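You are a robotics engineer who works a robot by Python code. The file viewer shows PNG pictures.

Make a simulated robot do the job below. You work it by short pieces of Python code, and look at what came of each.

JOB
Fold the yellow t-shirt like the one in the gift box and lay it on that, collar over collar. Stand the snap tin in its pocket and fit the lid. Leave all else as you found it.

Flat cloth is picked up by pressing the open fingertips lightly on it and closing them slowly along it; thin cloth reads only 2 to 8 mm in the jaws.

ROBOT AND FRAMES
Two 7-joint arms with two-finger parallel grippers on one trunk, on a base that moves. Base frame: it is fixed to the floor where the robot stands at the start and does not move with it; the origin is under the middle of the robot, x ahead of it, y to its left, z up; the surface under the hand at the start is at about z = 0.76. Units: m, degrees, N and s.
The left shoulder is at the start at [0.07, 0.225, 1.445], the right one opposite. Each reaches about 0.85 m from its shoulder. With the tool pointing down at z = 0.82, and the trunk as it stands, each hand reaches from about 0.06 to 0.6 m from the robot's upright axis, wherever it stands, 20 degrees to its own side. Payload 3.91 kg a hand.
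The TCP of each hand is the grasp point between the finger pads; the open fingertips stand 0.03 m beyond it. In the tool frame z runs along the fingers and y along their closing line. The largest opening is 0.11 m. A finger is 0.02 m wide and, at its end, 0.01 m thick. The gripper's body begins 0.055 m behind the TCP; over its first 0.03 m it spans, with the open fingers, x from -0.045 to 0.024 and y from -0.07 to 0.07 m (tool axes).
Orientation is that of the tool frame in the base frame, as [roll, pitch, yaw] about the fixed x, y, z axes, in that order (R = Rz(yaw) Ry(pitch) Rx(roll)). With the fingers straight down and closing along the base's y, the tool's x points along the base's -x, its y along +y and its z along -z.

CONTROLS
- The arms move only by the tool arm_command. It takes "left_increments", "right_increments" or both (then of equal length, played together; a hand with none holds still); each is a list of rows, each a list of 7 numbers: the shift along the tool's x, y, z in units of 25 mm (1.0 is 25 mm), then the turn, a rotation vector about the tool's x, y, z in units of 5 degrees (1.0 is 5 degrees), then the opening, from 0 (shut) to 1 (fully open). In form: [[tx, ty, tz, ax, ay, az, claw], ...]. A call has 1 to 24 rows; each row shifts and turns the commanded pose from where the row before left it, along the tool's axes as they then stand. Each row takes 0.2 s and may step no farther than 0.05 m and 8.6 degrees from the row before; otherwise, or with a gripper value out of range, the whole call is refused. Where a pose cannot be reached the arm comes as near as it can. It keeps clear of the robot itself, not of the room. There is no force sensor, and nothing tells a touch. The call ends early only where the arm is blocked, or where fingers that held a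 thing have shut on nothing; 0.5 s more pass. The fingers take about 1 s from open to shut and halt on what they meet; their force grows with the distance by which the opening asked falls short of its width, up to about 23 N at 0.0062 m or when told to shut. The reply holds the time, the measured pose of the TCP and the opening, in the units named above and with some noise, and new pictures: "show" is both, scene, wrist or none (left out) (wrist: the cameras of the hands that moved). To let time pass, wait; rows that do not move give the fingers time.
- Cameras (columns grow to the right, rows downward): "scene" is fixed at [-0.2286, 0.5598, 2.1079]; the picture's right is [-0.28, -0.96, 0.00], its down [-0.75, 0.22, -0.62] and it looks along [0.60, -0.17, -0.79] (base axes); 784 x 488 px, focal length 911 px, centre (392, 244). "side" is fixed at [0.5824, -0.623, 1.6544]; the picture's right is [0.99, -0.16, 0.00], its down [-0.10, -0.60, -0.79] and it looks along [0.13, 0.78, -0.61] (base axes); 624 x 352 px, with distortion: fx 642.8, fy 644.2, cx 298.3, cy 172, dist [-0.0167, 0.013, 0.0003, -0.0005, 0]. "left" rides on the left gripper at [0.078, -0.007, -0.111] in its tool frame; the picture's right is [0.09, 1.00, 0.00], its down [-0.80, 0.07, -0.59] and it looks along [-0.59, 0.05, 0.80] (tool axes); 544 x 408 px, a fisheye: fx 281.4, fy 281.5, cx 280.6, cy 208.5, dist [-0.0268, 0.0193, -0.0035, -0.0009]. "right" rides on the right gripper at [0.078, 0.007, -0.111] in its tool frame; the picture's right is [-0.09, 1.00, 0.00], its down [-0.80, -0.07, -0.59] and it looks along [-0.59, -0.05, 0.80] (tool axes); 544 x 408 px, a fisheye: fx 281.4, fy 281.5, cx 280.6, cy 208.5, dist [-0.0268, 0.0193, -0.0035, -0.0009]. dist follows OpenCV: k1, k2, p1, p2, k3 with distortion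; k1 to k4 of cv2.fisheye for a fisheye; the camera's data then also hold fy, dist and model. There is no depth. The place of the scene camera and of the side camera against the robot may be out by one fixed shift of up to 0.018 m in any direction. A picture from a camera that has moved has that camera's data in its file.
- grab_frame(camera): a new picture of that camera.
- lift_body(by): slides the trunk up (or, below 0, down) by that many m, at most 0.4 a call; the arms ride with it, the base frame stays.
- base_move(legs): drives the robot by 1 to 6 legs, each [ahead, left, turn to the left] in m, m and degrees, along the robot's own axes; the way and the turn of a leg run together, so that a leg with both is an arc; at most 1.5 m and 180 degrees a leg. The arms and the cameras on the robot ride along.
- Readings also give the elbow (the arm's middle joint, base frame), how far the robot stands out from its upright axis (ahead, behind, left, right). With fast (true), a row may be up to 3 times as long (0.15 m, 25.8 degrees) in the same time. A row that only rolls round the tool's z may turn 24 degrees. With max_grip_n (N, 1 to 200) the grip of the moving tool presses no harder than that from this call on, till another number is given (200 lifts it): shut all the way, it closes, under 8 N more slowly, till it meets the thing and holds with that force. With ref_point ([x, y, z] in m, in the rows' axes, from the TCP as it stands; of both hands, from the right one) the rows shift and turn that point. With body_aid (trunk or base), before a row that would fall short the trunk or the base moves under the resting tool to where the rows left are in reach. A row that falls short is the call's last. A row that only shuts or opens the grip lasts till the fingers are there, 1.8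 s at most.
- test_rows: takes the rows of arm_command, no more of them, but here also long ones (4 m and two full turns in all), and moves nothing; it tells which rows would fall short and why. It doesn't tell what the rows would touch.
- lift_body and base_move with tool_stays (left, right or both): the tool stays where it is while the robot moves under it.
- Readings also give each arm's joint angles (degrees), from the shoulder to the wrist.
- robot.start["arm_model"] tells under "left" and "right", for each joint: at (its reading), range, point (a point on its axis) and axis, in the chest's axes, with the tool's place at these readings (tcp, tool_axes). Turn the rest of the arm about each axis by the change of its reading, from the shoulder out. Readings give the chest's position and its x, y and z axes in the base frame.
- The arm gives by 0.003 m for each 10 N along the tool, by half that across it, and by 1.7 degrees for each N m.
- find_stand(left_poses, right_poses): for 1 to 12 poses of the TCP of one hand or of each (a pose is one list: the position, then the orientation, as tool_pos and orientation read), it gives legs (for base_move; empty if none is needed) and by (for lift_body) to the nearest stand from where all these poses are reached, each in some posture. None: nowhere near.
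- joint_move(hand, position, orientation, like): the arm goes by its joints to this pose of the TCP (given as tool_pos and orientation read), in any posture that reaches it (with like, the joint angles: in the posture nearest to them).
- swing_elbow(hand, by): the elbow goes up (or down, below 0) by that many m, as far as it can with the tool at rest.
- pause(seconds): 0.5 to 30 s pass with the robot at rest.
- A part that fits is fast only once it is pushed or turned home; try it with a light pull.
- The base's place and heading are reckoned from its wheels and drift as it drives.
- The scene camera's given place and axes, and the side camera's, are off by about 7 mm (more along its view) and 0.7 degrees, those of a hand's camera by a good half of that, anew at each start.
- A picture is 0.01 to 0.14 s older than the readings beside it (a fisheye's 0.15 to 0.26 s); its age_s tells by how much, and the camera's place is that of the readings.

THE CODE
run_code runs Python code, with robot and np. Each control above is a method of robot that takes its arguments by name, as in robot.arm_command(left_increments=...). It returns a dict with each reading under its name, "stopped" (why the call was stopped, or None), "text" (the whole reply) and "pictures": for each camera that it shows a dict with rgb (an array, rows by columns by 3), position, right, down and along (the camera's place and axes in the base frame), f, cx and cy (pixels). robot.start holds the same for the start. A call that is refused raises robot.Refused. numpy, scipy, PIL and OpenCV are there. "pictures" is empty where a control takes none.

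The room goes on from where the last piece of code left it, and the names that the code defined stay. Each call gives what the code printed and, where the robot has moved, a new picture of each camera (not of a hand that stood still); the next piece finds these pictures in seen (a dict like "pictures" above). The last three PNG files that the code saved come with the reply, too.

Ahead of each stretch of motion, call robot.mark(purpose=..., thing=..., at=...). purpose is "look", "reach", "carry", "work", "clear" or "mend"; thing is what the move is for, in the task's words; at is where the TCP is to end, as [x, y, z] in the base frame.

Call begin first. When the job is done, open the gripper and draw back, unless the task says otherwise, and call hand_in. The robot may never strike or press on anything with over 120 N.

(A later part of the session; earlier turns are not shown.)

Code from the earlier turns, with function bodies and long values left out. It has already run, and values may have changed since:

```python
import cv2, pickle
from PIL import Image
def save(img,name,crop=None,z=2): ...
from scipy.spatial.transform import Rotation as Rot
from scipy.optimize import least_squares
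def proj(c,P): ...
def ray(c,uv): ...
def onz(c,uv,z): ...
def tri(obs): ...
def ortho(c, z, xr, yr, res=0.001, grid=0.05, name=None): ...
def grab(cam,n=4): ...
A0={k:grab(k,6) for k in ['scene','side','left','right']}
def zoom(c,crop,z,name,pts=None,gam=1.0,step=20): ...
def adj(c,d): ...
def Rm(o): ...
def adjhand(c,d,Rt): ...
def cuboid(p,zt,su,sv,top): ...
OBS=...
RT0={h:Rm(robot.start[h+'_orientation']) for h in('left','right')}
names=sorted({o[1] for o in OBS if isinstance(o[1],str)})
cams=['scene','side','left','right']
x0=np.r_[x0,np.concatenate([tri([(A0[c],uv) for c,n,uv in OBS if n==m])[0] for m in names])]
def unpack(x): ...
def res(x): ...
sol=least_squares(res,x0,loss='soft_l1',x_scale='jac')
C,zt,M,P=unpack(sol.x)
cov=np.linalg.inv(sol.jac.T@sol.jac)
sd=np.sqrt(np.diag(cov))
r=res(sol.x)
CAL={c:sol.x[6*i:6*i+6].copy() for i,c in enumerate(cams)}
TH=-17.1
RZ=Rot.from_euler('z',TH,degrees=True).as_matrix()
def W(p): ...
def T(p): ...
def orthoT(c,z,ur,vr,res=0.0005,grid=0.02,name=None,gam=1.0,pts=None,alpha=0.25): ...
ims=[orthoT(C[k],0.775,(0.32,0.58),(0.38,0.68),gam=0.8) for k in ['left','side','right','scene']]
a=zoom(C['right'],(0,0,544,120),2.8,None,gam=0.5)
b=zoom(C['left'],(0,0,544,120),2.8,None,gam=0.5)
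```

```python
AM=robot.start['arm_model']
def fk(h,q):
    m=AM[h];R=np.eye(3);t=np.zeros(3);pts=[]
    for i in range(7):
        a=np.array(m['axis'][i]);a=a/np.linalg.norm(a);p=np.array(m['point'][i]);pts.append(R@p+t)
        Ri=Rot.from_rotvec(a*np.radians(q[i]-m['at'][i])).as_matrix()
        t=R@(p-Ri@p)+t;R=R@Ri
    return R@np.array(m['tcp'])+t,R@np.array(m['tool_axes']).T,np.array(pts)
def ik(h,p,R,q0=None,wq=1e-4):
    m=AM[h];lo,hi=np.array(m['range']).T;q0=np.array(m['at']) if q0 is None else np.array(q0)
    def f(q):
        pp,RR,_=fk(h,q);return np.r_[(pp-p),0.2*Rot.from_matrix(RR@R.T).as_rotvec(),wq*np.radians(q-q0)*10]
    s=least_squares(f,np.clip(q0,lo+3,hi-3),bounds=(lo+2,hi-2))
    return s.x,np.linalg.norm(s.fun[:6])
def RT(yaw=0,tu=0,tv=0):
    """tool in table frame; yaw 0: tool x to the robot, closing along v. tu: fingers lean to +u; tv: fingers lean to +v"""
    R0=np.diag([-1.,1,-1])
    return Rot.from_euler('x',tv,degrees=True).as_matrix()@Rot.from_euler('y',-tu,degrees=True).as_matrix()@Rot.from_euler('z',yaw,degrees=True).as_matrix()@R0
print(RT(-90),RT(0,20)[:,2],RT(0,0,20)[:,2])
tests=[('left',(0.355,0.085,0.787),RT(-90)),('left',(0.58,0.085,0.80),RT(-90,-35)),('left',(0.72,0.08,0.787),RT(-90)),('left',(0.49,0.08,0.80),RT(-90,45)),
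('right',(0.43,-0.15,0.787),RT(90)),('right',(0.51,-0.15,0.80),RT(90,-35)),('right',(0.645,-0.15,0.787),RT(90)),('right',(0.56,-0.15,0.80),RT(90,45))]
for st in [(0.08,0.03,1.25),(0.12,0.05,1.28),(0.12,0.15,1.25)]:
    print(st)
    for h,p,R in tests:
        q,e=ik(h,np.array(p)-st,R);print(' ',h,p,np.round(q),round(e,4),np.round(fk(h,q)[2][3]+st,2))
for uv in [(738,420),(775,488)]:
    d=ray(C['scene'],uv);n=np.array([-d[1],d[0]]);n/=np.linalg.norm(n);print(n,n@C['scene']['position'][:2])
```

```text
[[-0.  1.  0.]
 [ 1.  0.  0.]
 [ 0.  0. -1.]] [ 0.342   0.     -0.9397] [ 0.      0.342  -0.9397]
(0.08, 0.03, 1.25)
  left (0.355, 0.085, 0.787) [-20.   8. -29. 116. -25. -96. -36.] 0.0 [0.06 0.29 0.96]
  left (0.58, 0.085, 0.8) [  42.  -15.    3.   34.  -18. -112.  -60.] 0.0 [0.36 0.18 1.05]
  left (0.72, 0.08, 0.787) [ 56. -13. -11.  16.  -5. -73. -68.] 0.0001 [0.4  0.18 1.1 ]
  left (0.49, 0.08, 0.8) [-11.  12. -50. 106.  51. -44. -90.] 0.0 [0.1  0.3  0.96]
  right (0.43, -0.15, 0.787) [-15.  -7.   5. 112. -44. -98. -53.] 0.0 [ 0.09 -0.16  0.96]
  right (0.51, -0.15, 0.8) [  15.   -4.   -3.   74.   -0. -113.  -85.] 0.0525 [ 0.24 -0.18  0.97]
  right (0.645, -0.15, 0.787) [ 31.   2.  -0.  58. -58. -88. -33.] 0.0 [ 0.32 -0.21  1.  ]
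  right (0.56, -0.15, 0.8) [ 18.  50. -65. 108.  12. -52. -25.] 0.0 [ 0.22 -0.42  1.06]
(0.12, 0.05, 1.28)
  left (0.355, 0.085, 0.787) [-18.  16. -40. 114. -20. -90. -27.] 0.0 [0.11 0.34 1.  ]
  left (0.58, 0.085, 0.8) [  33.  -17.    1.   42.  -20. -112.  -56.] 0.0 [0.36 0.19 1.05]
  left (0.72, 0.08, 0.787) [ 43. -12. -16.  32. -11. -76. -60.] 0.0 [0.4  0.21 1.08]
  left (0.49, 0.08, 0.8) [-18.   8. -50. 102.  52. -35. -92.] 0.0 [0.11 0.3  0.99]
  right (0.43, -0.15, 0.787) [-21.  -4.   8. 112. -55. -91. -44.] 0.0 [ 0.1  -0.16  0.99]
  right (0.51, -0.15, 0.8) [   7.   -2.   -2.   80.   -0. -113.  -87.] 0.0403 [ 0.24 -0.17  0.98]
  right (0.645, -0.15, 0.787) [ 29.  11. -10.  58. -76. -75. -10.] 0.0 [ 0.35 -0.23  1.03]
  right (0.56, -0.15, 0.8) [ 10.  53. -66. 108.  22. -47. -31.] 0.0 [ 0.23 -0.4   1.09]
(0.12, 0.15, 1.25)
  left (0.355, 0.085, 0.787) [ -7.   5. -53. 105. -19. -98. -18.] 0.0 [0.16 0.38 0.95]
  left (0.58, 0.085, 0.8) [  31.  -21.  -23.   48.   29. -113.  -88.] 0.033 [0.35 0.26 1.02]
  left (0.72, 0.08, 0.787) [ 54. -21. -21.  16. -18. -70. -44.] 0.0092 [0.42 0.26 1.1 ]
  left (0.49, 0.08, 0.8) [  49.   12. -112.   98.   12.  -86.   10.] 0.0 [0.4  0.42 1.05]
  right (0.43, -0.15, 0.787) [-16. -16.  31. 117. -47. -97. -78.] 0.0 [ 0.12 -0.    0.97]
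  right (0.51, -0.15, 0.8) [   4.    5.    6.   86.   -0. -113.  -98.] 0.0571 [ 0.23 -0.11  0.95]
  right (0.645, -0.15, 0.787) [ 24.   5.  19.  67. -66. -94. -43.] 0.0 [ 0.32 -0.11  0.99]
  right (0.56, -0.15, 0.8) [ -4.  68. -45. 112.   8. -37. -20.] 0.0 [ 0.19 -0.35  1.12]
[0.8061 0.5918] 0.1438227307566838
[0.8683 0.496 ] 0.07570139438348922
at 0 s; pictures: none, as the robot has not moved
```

```python
def iks(h,p,R,st,q0=None):
    ub,vb,hd,z=st;Rb=Rot.from_euler('z',hd,degrees=True).as_matrix()
    q,e=ik(h,Rb.T@(np.array(p)-[ub,vb,z]),Rb.T@R,q0);return q,e,Rb@fk(h,q)[2][3]+[ub,vb,z]
def maxtilt(h,p,yaw,st):
    q=None;best=None
    for t in range(0,50,5):
        q,e,_=iks(h,p,RT(yaw,-t),st,q)
        if e<0.001:best=t
        elif best is not None:break
    return best
for st in [(0.10,0.03,0,1.30),(0.10,0.03,0,1.35),(0.12,0.0,0,1.33),(0.12,0.03,-10,1.30),(0.10,0.05,-15,1.30),(0.10,0.05,-15,1.35),(0.08,0.05,-15,1.28),(0.13,0.05,-15,1.33)]:
    print(st,maxtilt('left',(0.555,0.088,0.797),-90,st),maxtilt('right',(0.485,-0.15,0.797),90,st),
      [round(iks(h,p,R,st)[1],3) for h,p,R in [('left',(0.715,0.08,0.787),RT(-90)),('right',(0.66,-0.15,0.787),RT(90)),('left',(0.355,0.088,0.787),RT(-90)),('right',(0.42,-0.15,0.787),RT(90))]])
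```

```text
(0.1, 0.03, 0, 1.3) 45 25 [np.float64(0.0), np.float64(0.0), np.float64(0.0), np.float64(0.0)]
(0.1, 0.03, 0, 1.35) 35 40 [np.float64(0.02), np.float64(0.0), np.float64(0.0), np.float64(0.0)]
(0.12, 0.0, 0, 1.33) 45 30 [np.float64(0.0), np.float64(0.0), np.float64(0.0), np.float64(0.0)]
(0.12, 0.03, -10, 1.3) 30 25 [np.float64(0.0), np.float64(0.0), np.float64(0.0), np.float64(0.0)]
(0.1, 0.05, -15, 1.3) 30 30 [np.float64(0.0), np.float64(0.0), np.float64(0.0), np.float64(0.0)]
(0.1, 0.05, -15, 1.35) 45 40 [np.float64(0.0), np.float64(0.007), np.float64(0.0), np.float64(0.0)]
(0.08, 0.05, -15, 1.28) 25 25 [np.float64(0.0), np.float64(0.0), np.float64(0.0), np.float64(0.0)]
(0.13, 0.05, -15, 1.33) 35 35 [np.float64(0.0), np.float64(0.0), np.float64(0.0), np.float64(0.0)]
at 0 s; pictures: none, as the robot has not moved
```

```python
LAST=robot.start
def show(r,keys=None):
    global LAST;LAST=r
    s='t=%.1f stopped=%s'%(r['time_s'],r['stopped'])
    for h in('left','right'):
        R=RZ.T@Rm(r[h+'_orientation'])
        s+='\n %s T=%s w=%.4f z=%s x=%s q=%s el=%s'%(h,np.round(T(r[h+'_tool_pos']),4),r[h+'_grip_width'],np.round(R[:,2],3),np.round(R[:,0],3),np.round(r[h+'_joint angles']),np.round(T(r[h+'_elbow']),2))
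    b=r['robot x, y, heading'];s+='\n base %s hd %.1f chest %s out %s'%(np.round(T([b[0],b[1],0])[:2],3),b[2]-TH,np.round(T(r['chest position']),3),r['stands out'])
    print(s)
def legto(u,v,hd=0):
    b=LAST['robot x, y, heading'];d=W([u,v,0])[:2]-np.array(b[:2]);a=np.radians(b[2])
    d=np.array([[np.cos(a),np.sin(a)],[-np.sin(a),np.cos(a)]])@d;th=np.radians(hd+TH-b[2])
    if abs(th)>1e-3:
        V=np.array([[np.sin(th),-(1-np.cos(th))],[1-np.cos(th),np.sin(th)]])/th;d=np.linalg.solve(V,d)
    return [float(d[0]),float(d[1]),float(np.degrees(th))]
leg=legto(0.115,0.02);print(leg)
robot.mark(purpose='reach',thing='yellow t-shirt',at=W([0.49,0.04,0.95]).tolist())
r=robot.base_move(legs=[leg]);show(r);print(r['text'])
```

```text
[0.12181097167087779, -0.0007673222463479204, -17.1]
t=2.0 stopped=None
 left T=[0.5589 0.4077 0.9754] w=0.1099 z=[-0.004 -0.002 -1.   ] x=[-1.     0.009  0.003] q=[  3.   2.  25.  93.   0. -96. -26.] el=[0.23 0.26 1.15]
 right T=[0.4966 0.0345 0.9495] w=0.1099 z=[-0.004 -0.003 -1.   ] x=[-1.     0.01   0.003] q=[  1.  -1. -40.  91.   1. -92.  38.] el=[ 0.21 -0.19  1.15]
 base [0.119 0.018] hd -0.8 chest [0.126 0.018 1.445] out [0.48, 0.26, 0.47, 0.29]
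time_s: 2.0
left_tool_pos: [0.6541, 0.2253, 0.9754]
left_orientation: [-179.9, -0.2, 162.4]
left_grip_width: 0.1099
left_joint angles: [3.3, 1.5, 25.1, 92.9, 0.4, -96.5, -25.5]
left_elbow: [0.294, 0.178, 1.147]
right_tool_pos: [0.4848, -0.113, 0.9495]
right_orientation: [-179.8, -0.2, 162.3]
right_grip_width: 0.1099
right_joint angles: [1.4, -1.0, -39.5, 90.7, 1.0, -92.5, 38.5]
right_elbow: [0.146, -0.245, 1.146]
trunk travel left (down, up): [-0.94, 0.0]
robot x, y, heading: [0.1191, -0.0183, -17.9]
stands out: [0.48, 0.26, 0.47, 0.29]
chest position: [0.1257, -0.0199, 1.4448]
chest axes: [[0.953, -0.303, -0.0035], [0.303, 0.953, -0.0011], [0.0037, -0.0001, 1.0]]
at 2 s; pictures: scene, right, left, side
```

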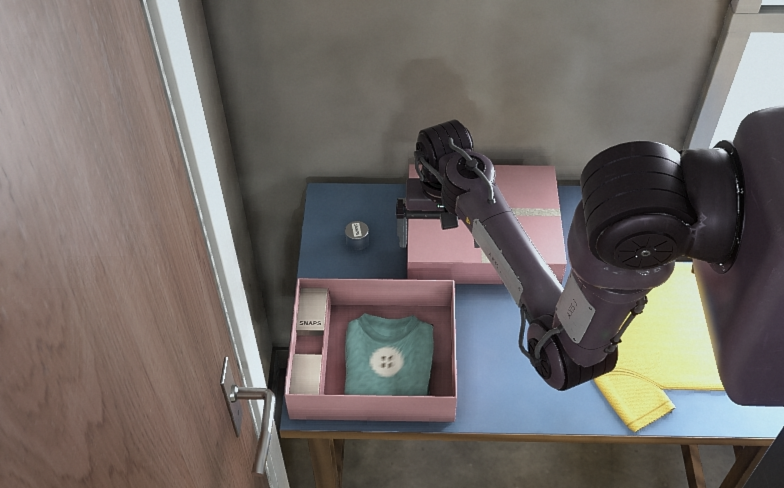

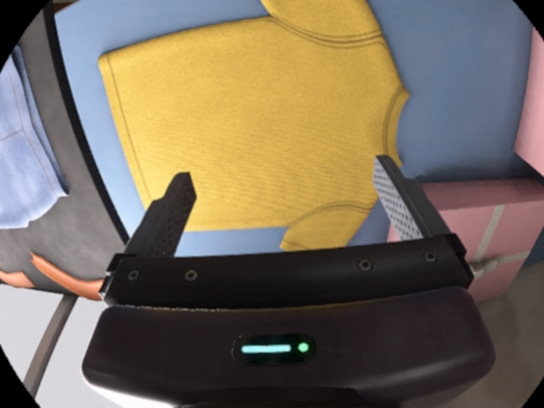

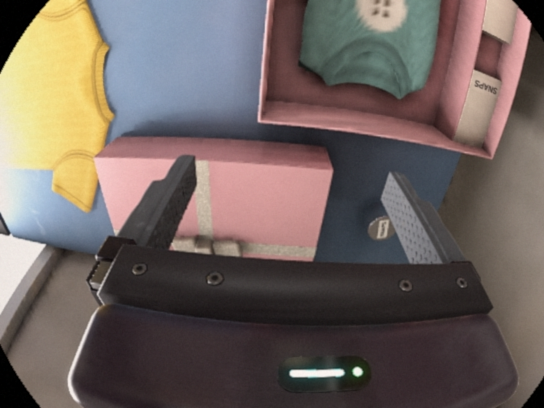

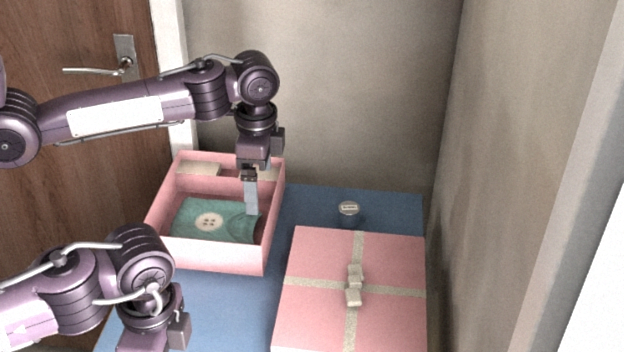

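```python
def cal(k,c,r=None):
    r=r or LAST
    return adjhand(c,CAL[k],Rm(r[k+'_orientation'])) if k in('left','right') else adj(c,CAL[k])
A1={k:grab(k,5) for k in cams};R1=dict(LAST)
C1={k:cal(k,A1[k]) for k in cams}
orthoT(C1['right'],0.761,(0.28,0.82),(-0.28,0.40),name='a.png')
orthoT(C1['left'],0.761,(0.38,0.90),(0.0,0.72),name='b.png')
zoom(C1['scene'],(270,260,470,445),6,'c.png',gam=0.8)
```

```text
at 2 s; pictures: a.png, b.png, c.png
```

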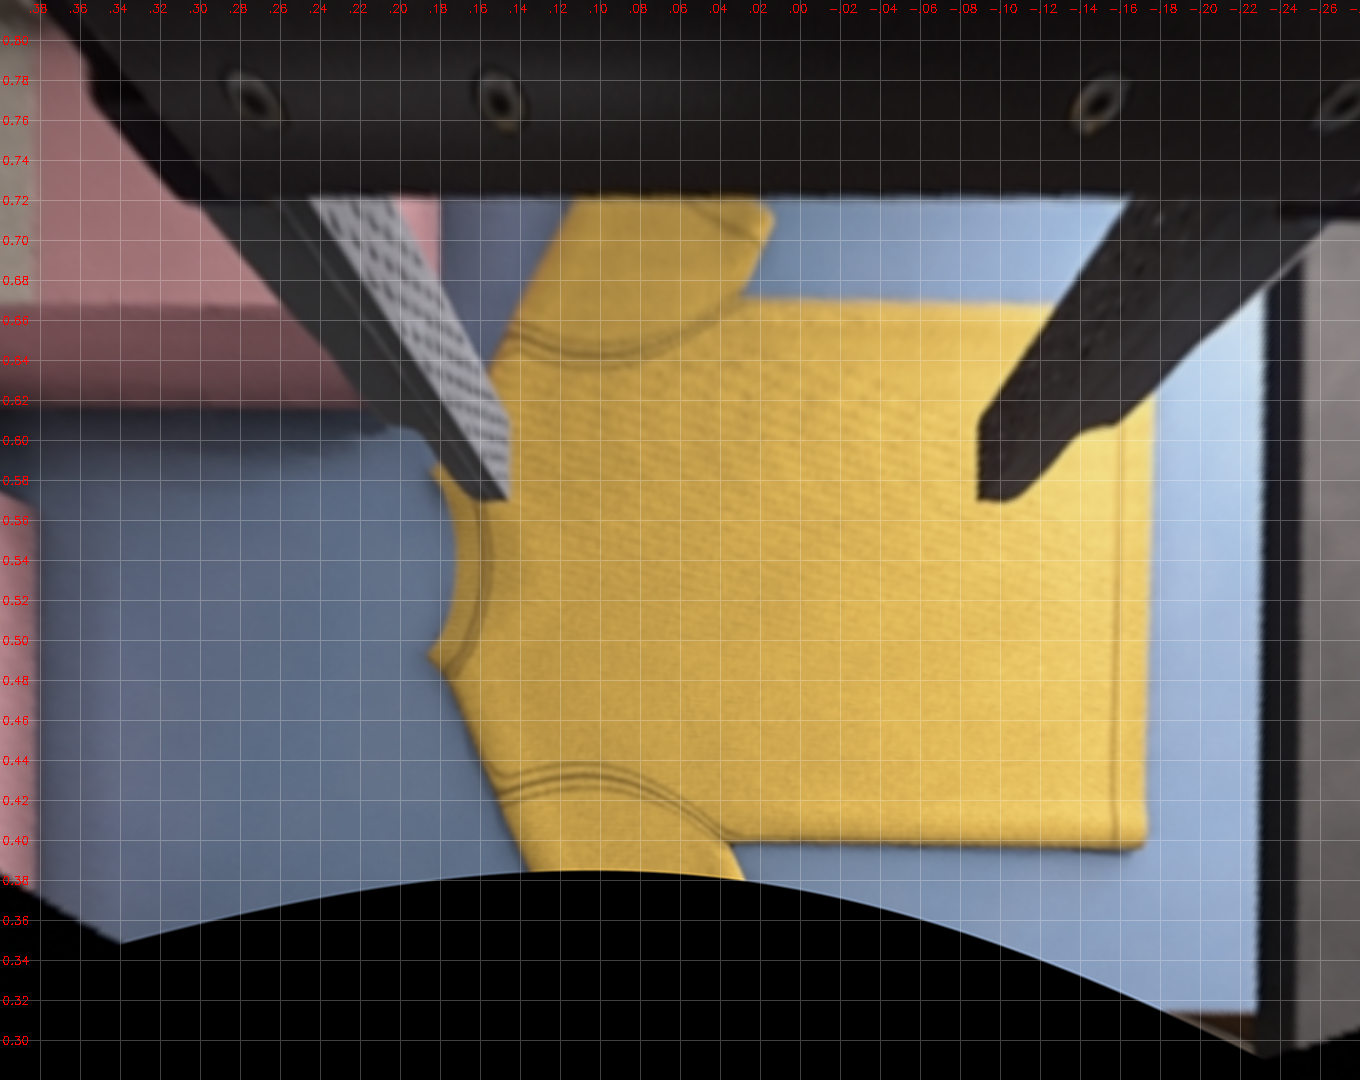

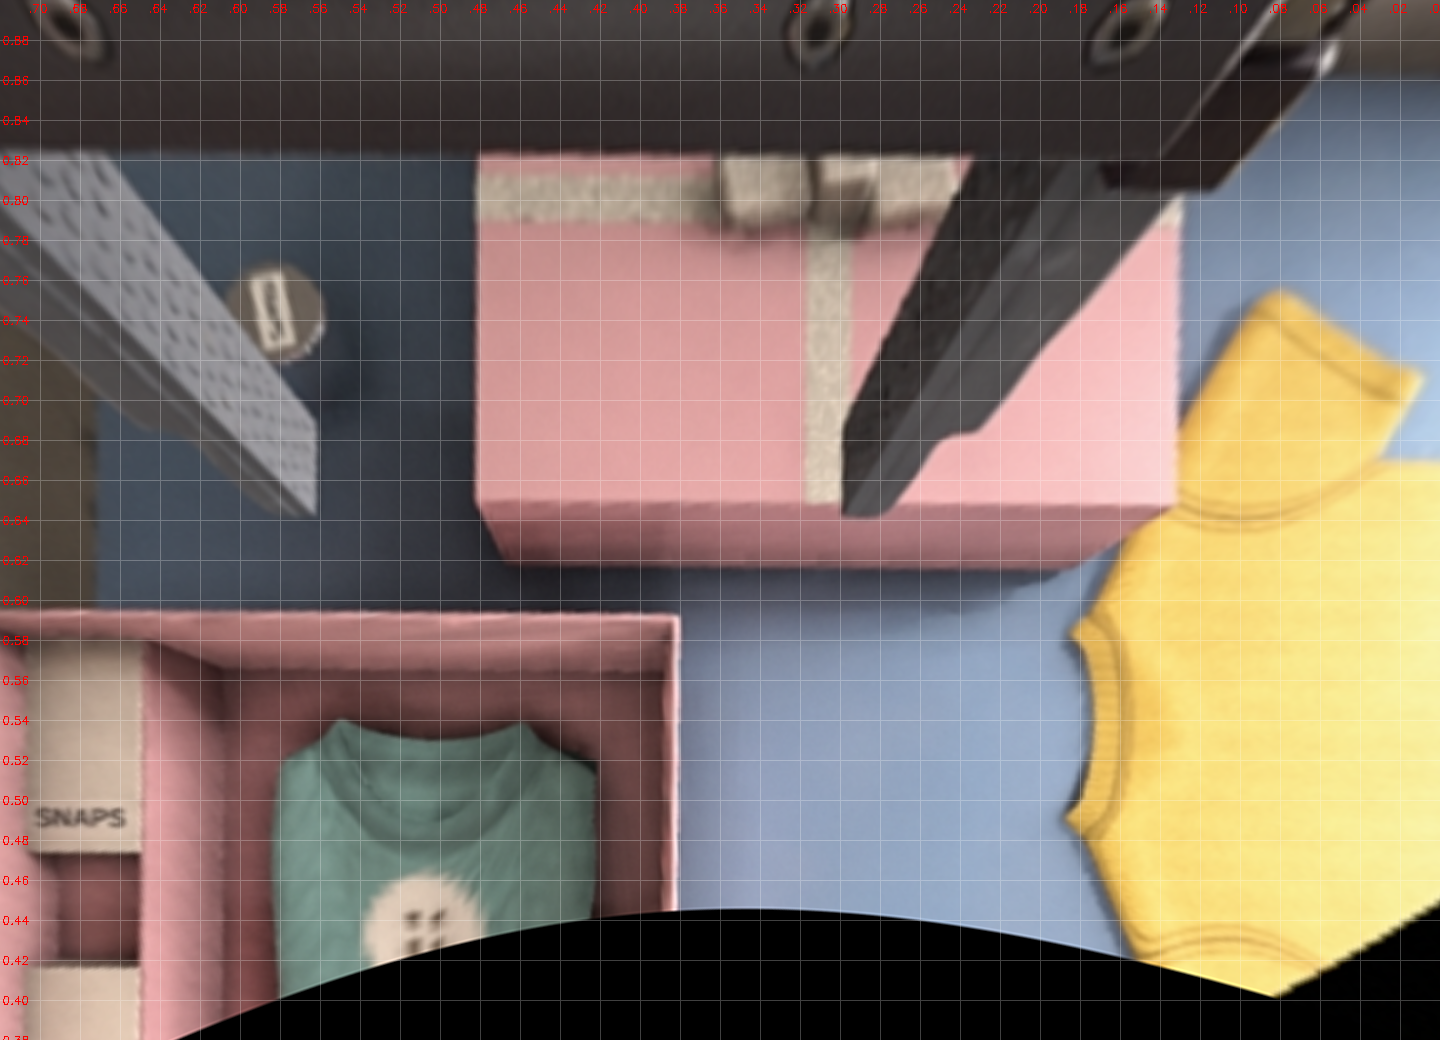

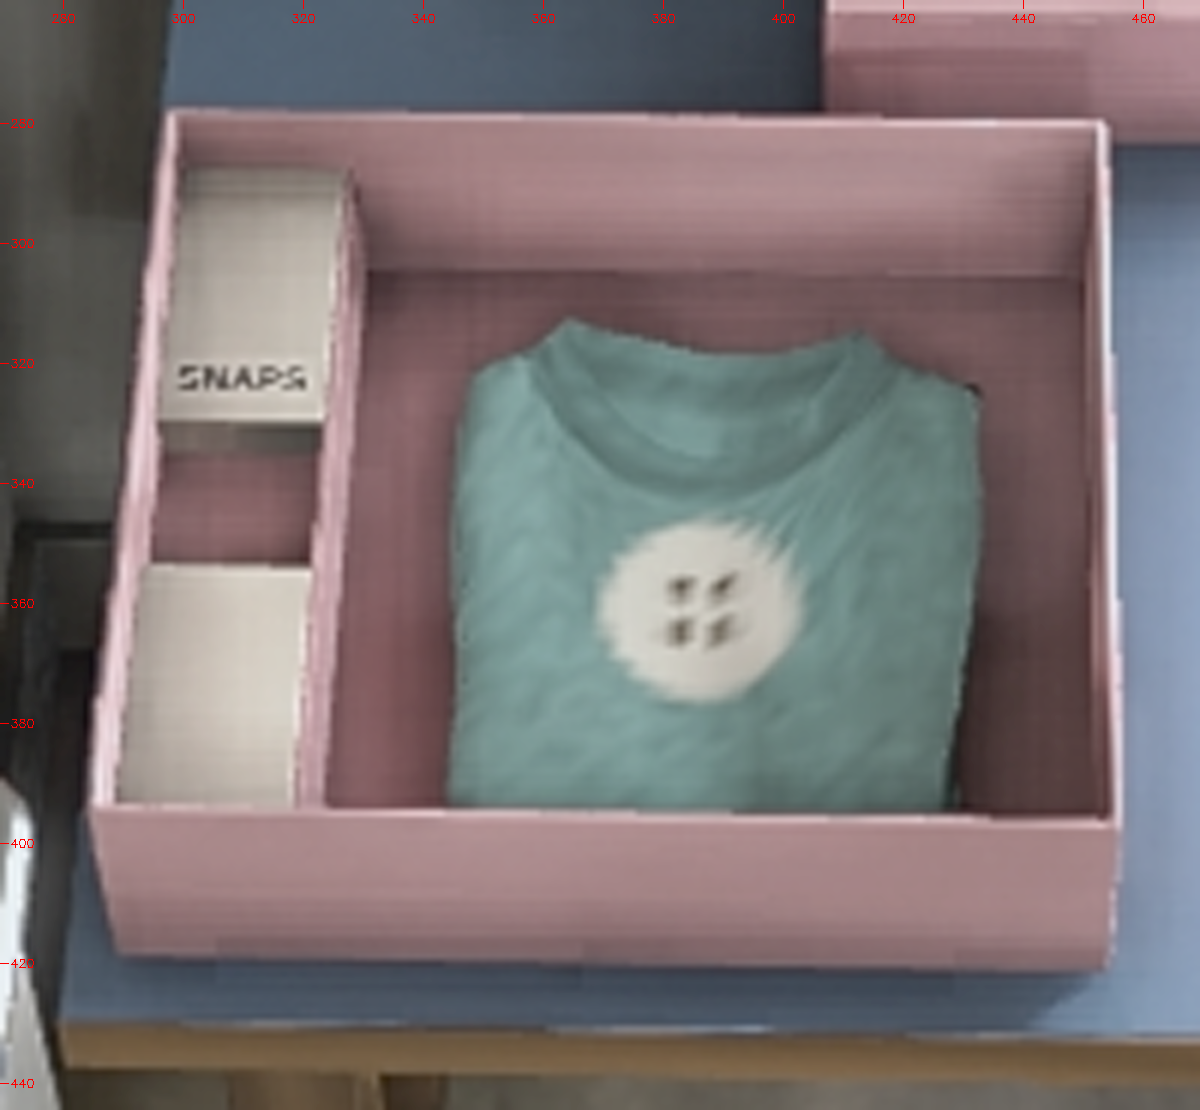

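```python
from scipy.spatial.transform import Slerp
from scipy.interpolate import PchipInterpolator
CMD={}
def meas(h,r=None):
    r=r or LAST;return T(r[h+'_tool_pos']),RZ.T@Rm(r[h+'_orientation'])
def sync(h,g=None):
    p,R=meas(h);CMD[h]=[p,R,CMD[h][2] if (g is None and h in CMD) else (g if g is not None else LAST[h+'_grip_width'])]
for h in('left','right'):sync(h,0.11)
def path(h,keys,start=None):
    """keys: (row index, pos, R, opening m); smooth monotone interpolation"""
    p0,R0,g0=start or CMD[h];ks=[(0,p0,R0,g0)]
    for k in keys:
        ks.append((k[0],ks[-1][1] if k[1] is None else np.array(k[1],float),ks[-1][2] if k[2] is None else k[2],ks[-1][3] if k[3] is None else k[3]))
    t=np.array([k[0] for k in ks],float);tt=np.arange(1,int(t[-1])+1)
    ext=lambda a:np.r_[[a[0]],a,[a[-1]]]
    te=np.r_[-1,t,t[-1]+1]
    Pp=PchipInterpolator(te,ext(np.array([k[1] for k in ks])))(tt)
    Rs=Slerp(t,Rot.from_matrix([k[2] for k in ks]))(tt).as_matrix()
    G=np.interp(tt,t,[k[3] for k in ks])
    return [(Pp[i],Rs[i],G[i]) for i in range(len(tt))]
def rows(h,poses,start=None):
    p,R,_=start or CMD[h];out=[]
    for pp,RR,g in poses:
        out.append([float(x) for x in np.r_[R.T@(pp-p)/0.025,np.degrees(Rot.from_matrix(R.T@RR).as_rotvec())/5,np.clip(g/0.11,0,1)]]);p,R=pp,RR
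    return out
def args(L,Rr):
    a={}
    if L is not None:a['left_increments']=rows('left',L)
    if Rr is not None:a['right_increments']=rows('right',Rr)
    return a
def test(L=None,R=None):
    a=args(L,R)
    for k,v in a.items():
        v=np.array(v);print(k,len(v),'max step %.3f m %.1f deg'%(np.linalg.norm(v[:,:3],axis=1).max()*0.025,np.linalg.norm(v[:,3:6],axis=1).max()*5))
    r=robot.test_rows(**a);print(r['text'][:900]);return r
def go(L=None,R=None,**kw):
    r=robot.arm_command(**args(L,R),**kw)
    for h,ps in(('left',L),('right',R)):
        if ps is not None:CMD[h]=list(ps[-1])
    show(r)
    for h,ps in(('left',L),('right',R)):
        if ps is not None:
            p,Rr=meas(h);print('  err',h,np.round((p-CMD[h][0])*1000,1),'mm',np.round(np.degrees(Rot.from_matrix(Rr@CMD[h][1].T).as_rotvec()),2))
    if r['stopped']:print(r['text'][:600])
    return r
L=path('left',[(13,(0.36,0.083,0.965),RT(-90),0.042)])
Rr=path('right',[(13,(0.42,-0.153,0.965),RT(90),0.040)])
test(L,Rr)
```

```text
left_increments 13 max step 0.044 m 6.9 deg
right_increments 13 max step 0.023 m 7.0 deg
every row is in reach
at 2 s; pictures: scene, side
```

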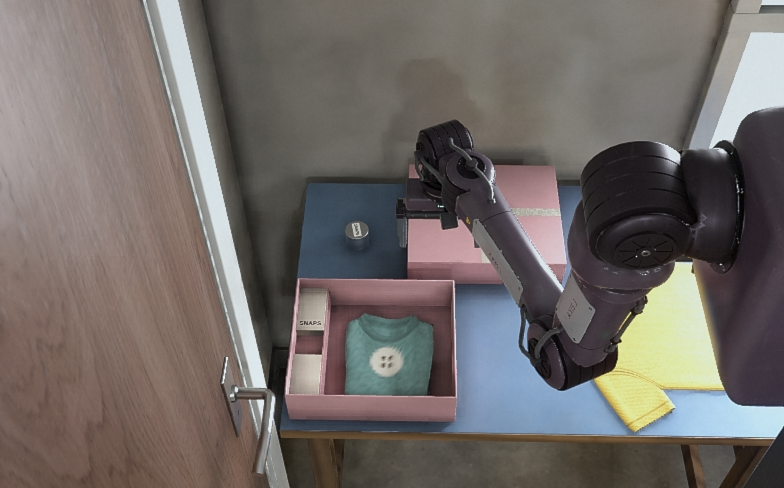

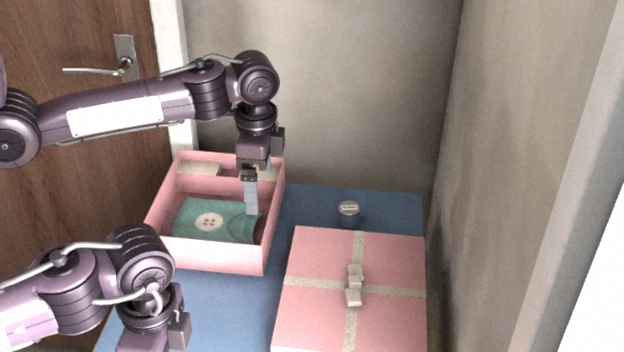

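```python
robot.mark(purpose='reach',thing='yellow t-shirt, near sleeve and hem corner',at=W([0.355,0.083,0.79]).tolist())
go(L,Rr)
A2={k:grab(k,3) for k in ['left','right']};R2=dict(LAST)
r=robot.lift_body(by=-0.12);show(r)
A3={k:grab(k,3) for k in ['left','right']};R3=dict(LAST)
ims=[orthoT(cal(k,A[k],R),0.761,(0.28,0.62),(-0.26,0.22),res=0.0006) for A,R in((A2,R2),(A3,R3)) for k in ['left','right']]
Image.fromarray(np.vstack([np.hstack(ims[:2]),np.hstack(ims[2:])])).save('a.png')
```

```text
t=5.7 stopped=None
 left T=[0.3598 0.082  0.965 ] w=0.0421 z=[ 0.002  0.002 -1.   ] x=[-0.     1.     0.002] q=[-24.  16. -32. 119. -26. -91. -29.] el=[0.09 0.31 1.17]
 right T=[ 0.4183 -0.154   0.9655] w=0.0400 z=[-0.002  0.003 -1.   ] x=[ 0.002 -1.    -0.003] q=[-25.  -2.   1. 117. -48. -92. -45.] el=[ 0.08 -0.2   1.16]
 base [0.119 0.018] hd -0.8 chest [0.123 0.016 1.445] out [0.36, 0.26, 0.37, 0.28]
  err left [-0.2 -1.   0. ] mm [ 0.1 -0.1 -0. ]
  err right [-1.7 -1.   0.5] mm [0.2 0.1 0.1]
t=7.8 stopped=None
 left T=[0.3591 0.0821 0.8461] w=0.0421 z=[ 0.002  0.002 -1.   ] x=[-0.     1.     0.002] q=[-24.  16. -32. 119. -25. -91. -29.] el=[0.09 0.31 1.05]
 right T=[ 0.4181 -0.1542  0.8458] w=0.0400 z=[-0.     0.002 -1.   ] x=[ 0.002 -1.    -0.002] q=[-25.  -3.   1. 117. -48. -92. -44.] el=[ 0.08 -0.2   1.04]
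 base [0.119 0.018] hd -0.8 chest [0.122 0.016 1.325] out [0.36, 0.26, 0.37, 0.28]
at 8 s; pictures: scene, right, left, side, a.png
```

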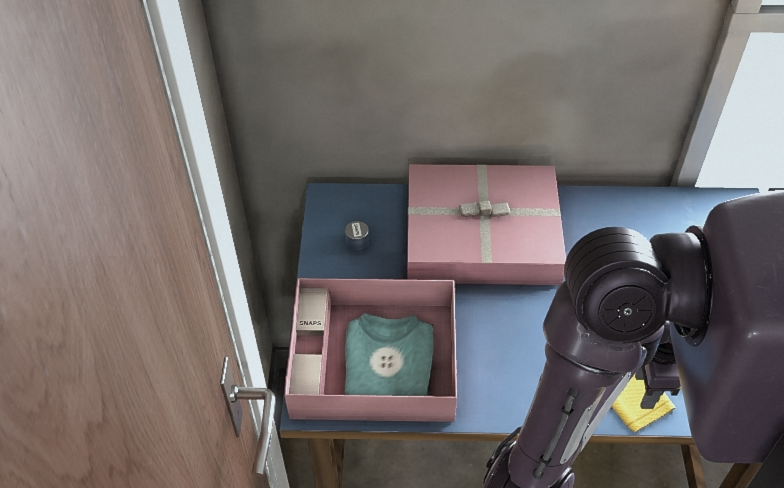

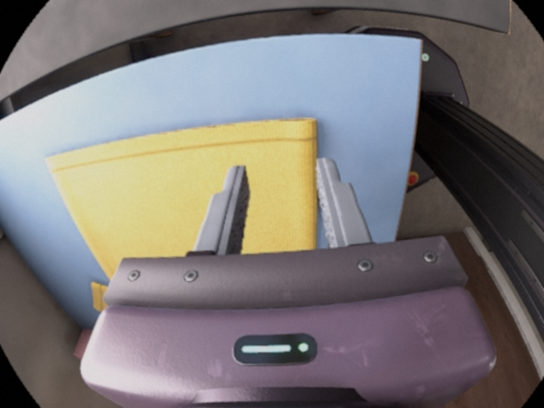

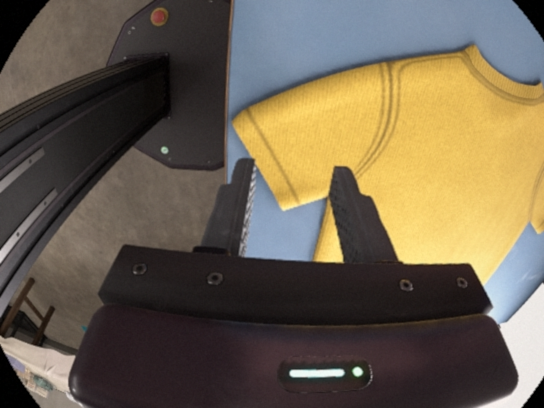

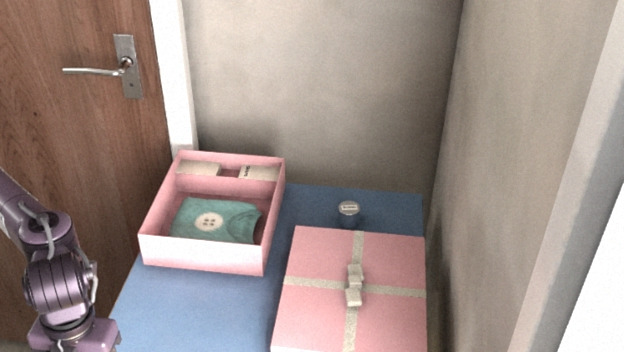

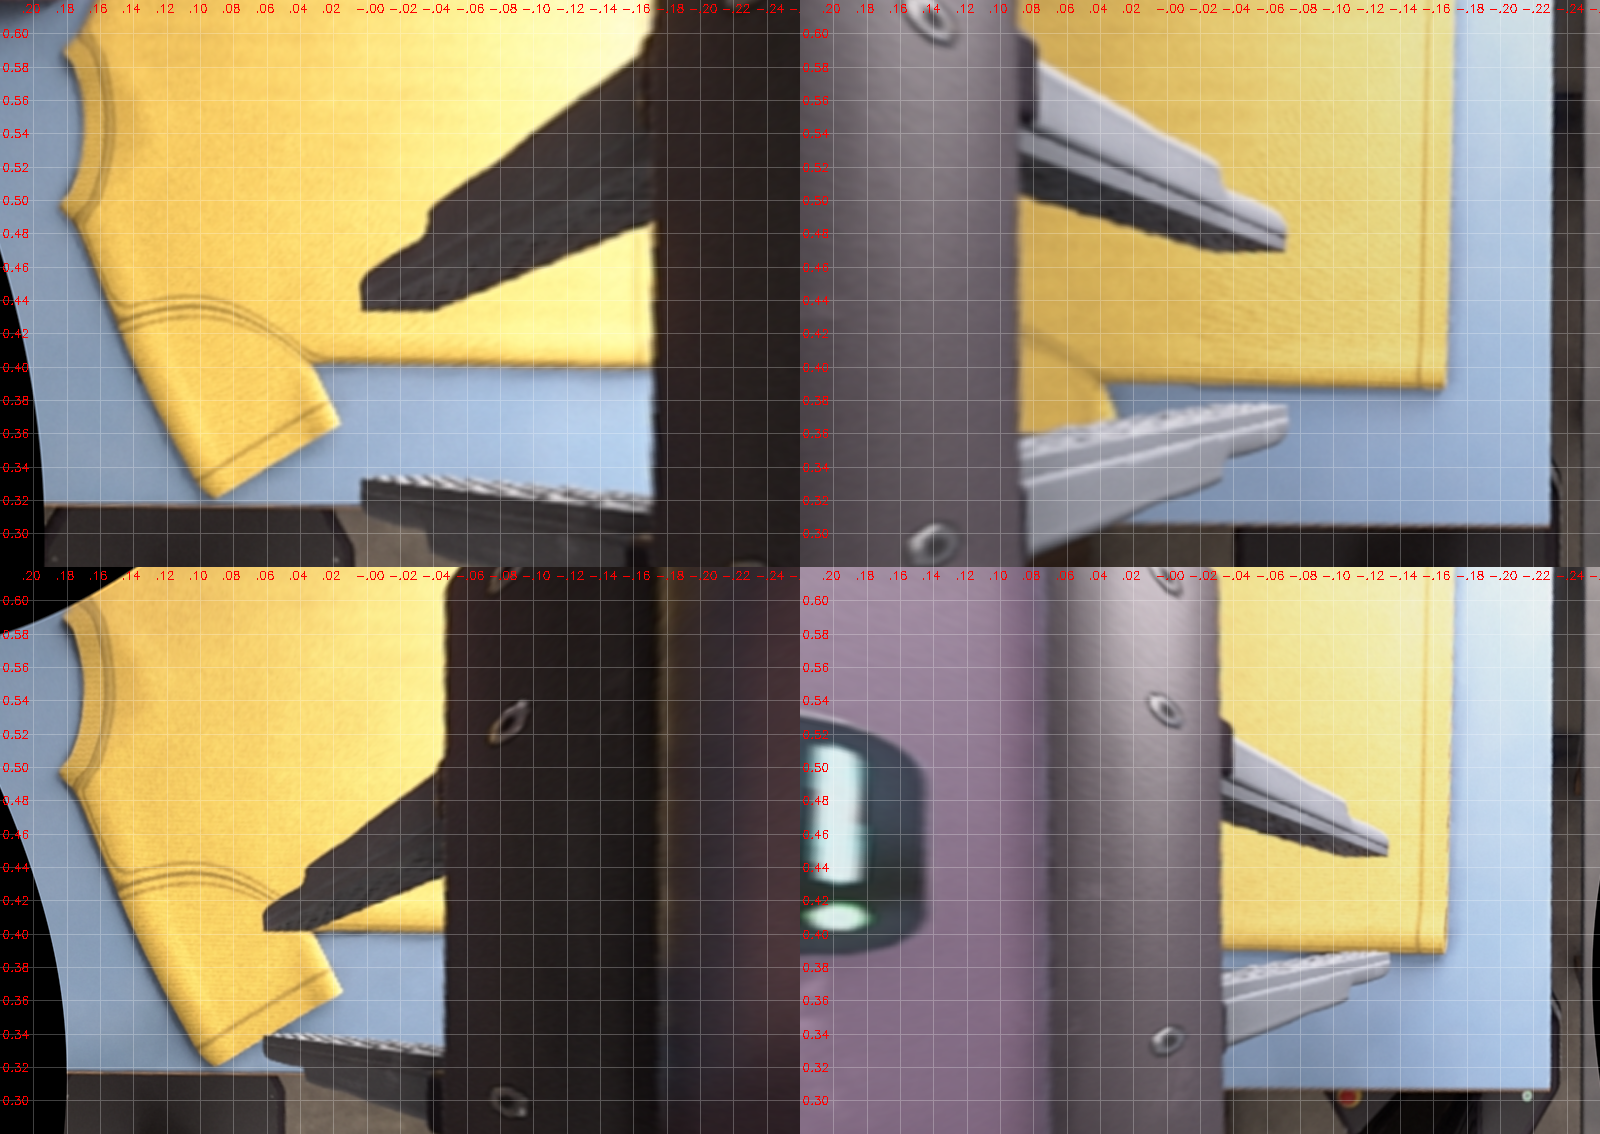

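```python
def montage(items,name,half=12,z=8,ncol=8,gam=0.8):
    tiles=[]
    for lab,c,uv in items:
        x,y=int(round(uv[0])),int(round(uv[1]));img=cv2.copyMakeBorder(c['rgb'],40,40,40,40,cv2.BORDER_CONSTANT)
        t=img[y+40-half:y+41+half,x+40-half:x+41+half]
        t=cv2.resize(t,None,fx=z,fy=z,interpolation=cv2.INTER_CUBIC);t=np.ascontiguousarray((255*(t/255.)**gam).astype(np.uint8))
        m=int((half+0.5)*z)
        for k in range(-10,11,5):
            for j in range(-10,11,5):cv2.circle(t,(m+k*z,m+j*z),1,(255,0,0),-1)
        cv2.drawMarker(t,(m,m),(0,255,0),cv2.MARKER_CROSS,10,1)
        cv2.putText(t,lab,(2,12),0,0.42,(0,255,255),1);cv2.putText(t,'%d,%d'%(x,y),(2,t.shape[0]-4),0,0.45,(0,255,255),1)
        tiles.append(t)
    while len(tiles)%ncol:tiles.append(np.zeros_like(tiles[0]))
    Image.fromarray(np.vstack([np.hstack(tiles[i:i+ncol]) for i in range(0,len(tiles),ncol)])).save(name)
def toolpt(k,r,p): return np.array(r[k+'_tool_pos'])+Rm(r[k+'_orientation'])@np.array(p)
VIEWS={'0':(A0,robot.start),'1':(A1,R1),'2':(A2,R2),'3':(A3,R3)}
FP={'colN':(0.4925,0.186,0.761),'colF':(0.584,0.185,0.761),'slN':(0.319,0.093,0.761),'slN2':(0.364,0.019,0.761),'apN':(0.400,0.034,0.761),'hemN':(0.396,-0.172,0.761),'hemF':(0.667,-0.177,0.761),'slF':(0.756,0.082,0.761),'slF2':(0.71,0.012,0.761),'tabNR':(0.313,-0.229,0.757)}
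want={('1','left'):['colN','colF','slF','slF2'],('1','right'):['colN','colF','apN','hemN','slF2'],('2','left'):['colN','colF','slN','slN2','apN','slF'],('2','right'):['hemN','hemF','tabNR','slF2'],('3','left'):['colN','slN','slN2'],('3','right'):['hemN','hemF','tabNR'],('0','right'):['slN2','apN','hemN','hemF']}
items=[]
for (v,k),ns in want.items():
    A,R=VIEWS[v];c=cal(k,A[k],R)
    for n in ns: items.append((v+k[0]+' '+n,c,proj(c,W(FP[n]))))
montage(items,'a.png')
items=[]
for v in('1','3'):
    A,R=VIEWS[v]
    for k in('left','right'):
        w=R[k+'_grip_width']
        for sy in(-1,1):
            for sx in(1,-1):items.append(('%s%s y%d x%d'%(v,k[0],sy,sx),A[k],proj(A[k],toolpt(k,R,(sx*0.01,sy*w/2,0.03)))))
montage(items,'b.png',gam=0.6)
```

```text
at 8 s; pictures: a.png, b.png
```

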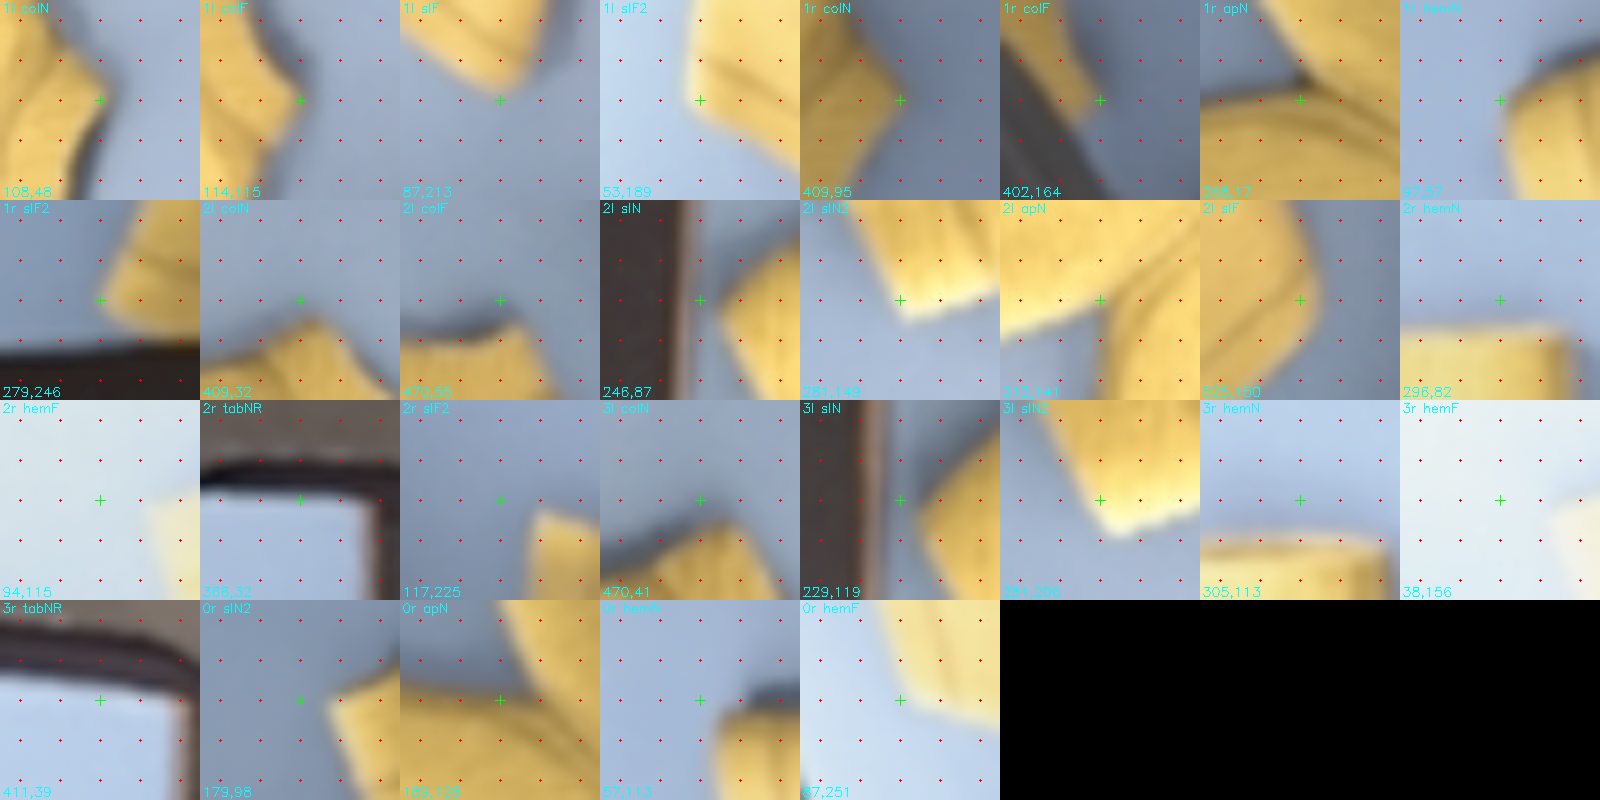

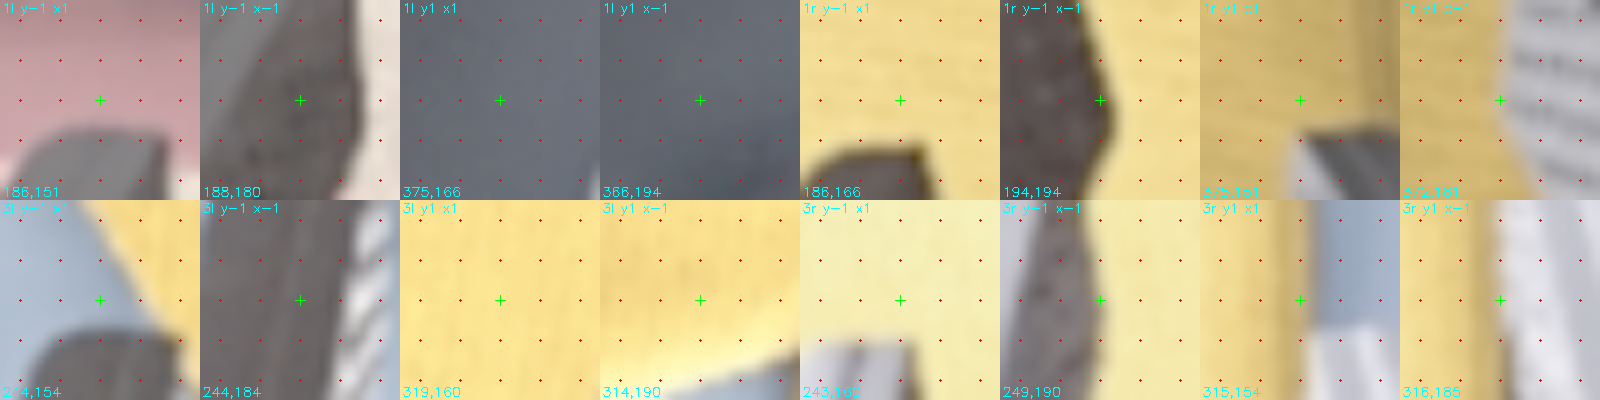

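```python
a=zoom(A1['left'],(160,140,420,220),6,None,gam=0.6,step=10);b=zoom(A3['left'],(160,140,420,220),6,None,gam=0.6,step=10)
Image.fromarray(np.vstack([a,b])).save('a.png')
a=zoom(A1['right'],(160,140,420,220),6,None,gam=0.8,step=10);b=zoom(A3['right'],(160,140,420,220),6,None,gam=1.2,step=10)
Image.fromarray(np.vstack([a,b])).save('b.png')
zoom(A1['left'],(80,90,510,280),3.6,'c.png',gam=0.7)
```

```text
at 8 s; pictures: a.png, b.png, c.png
```

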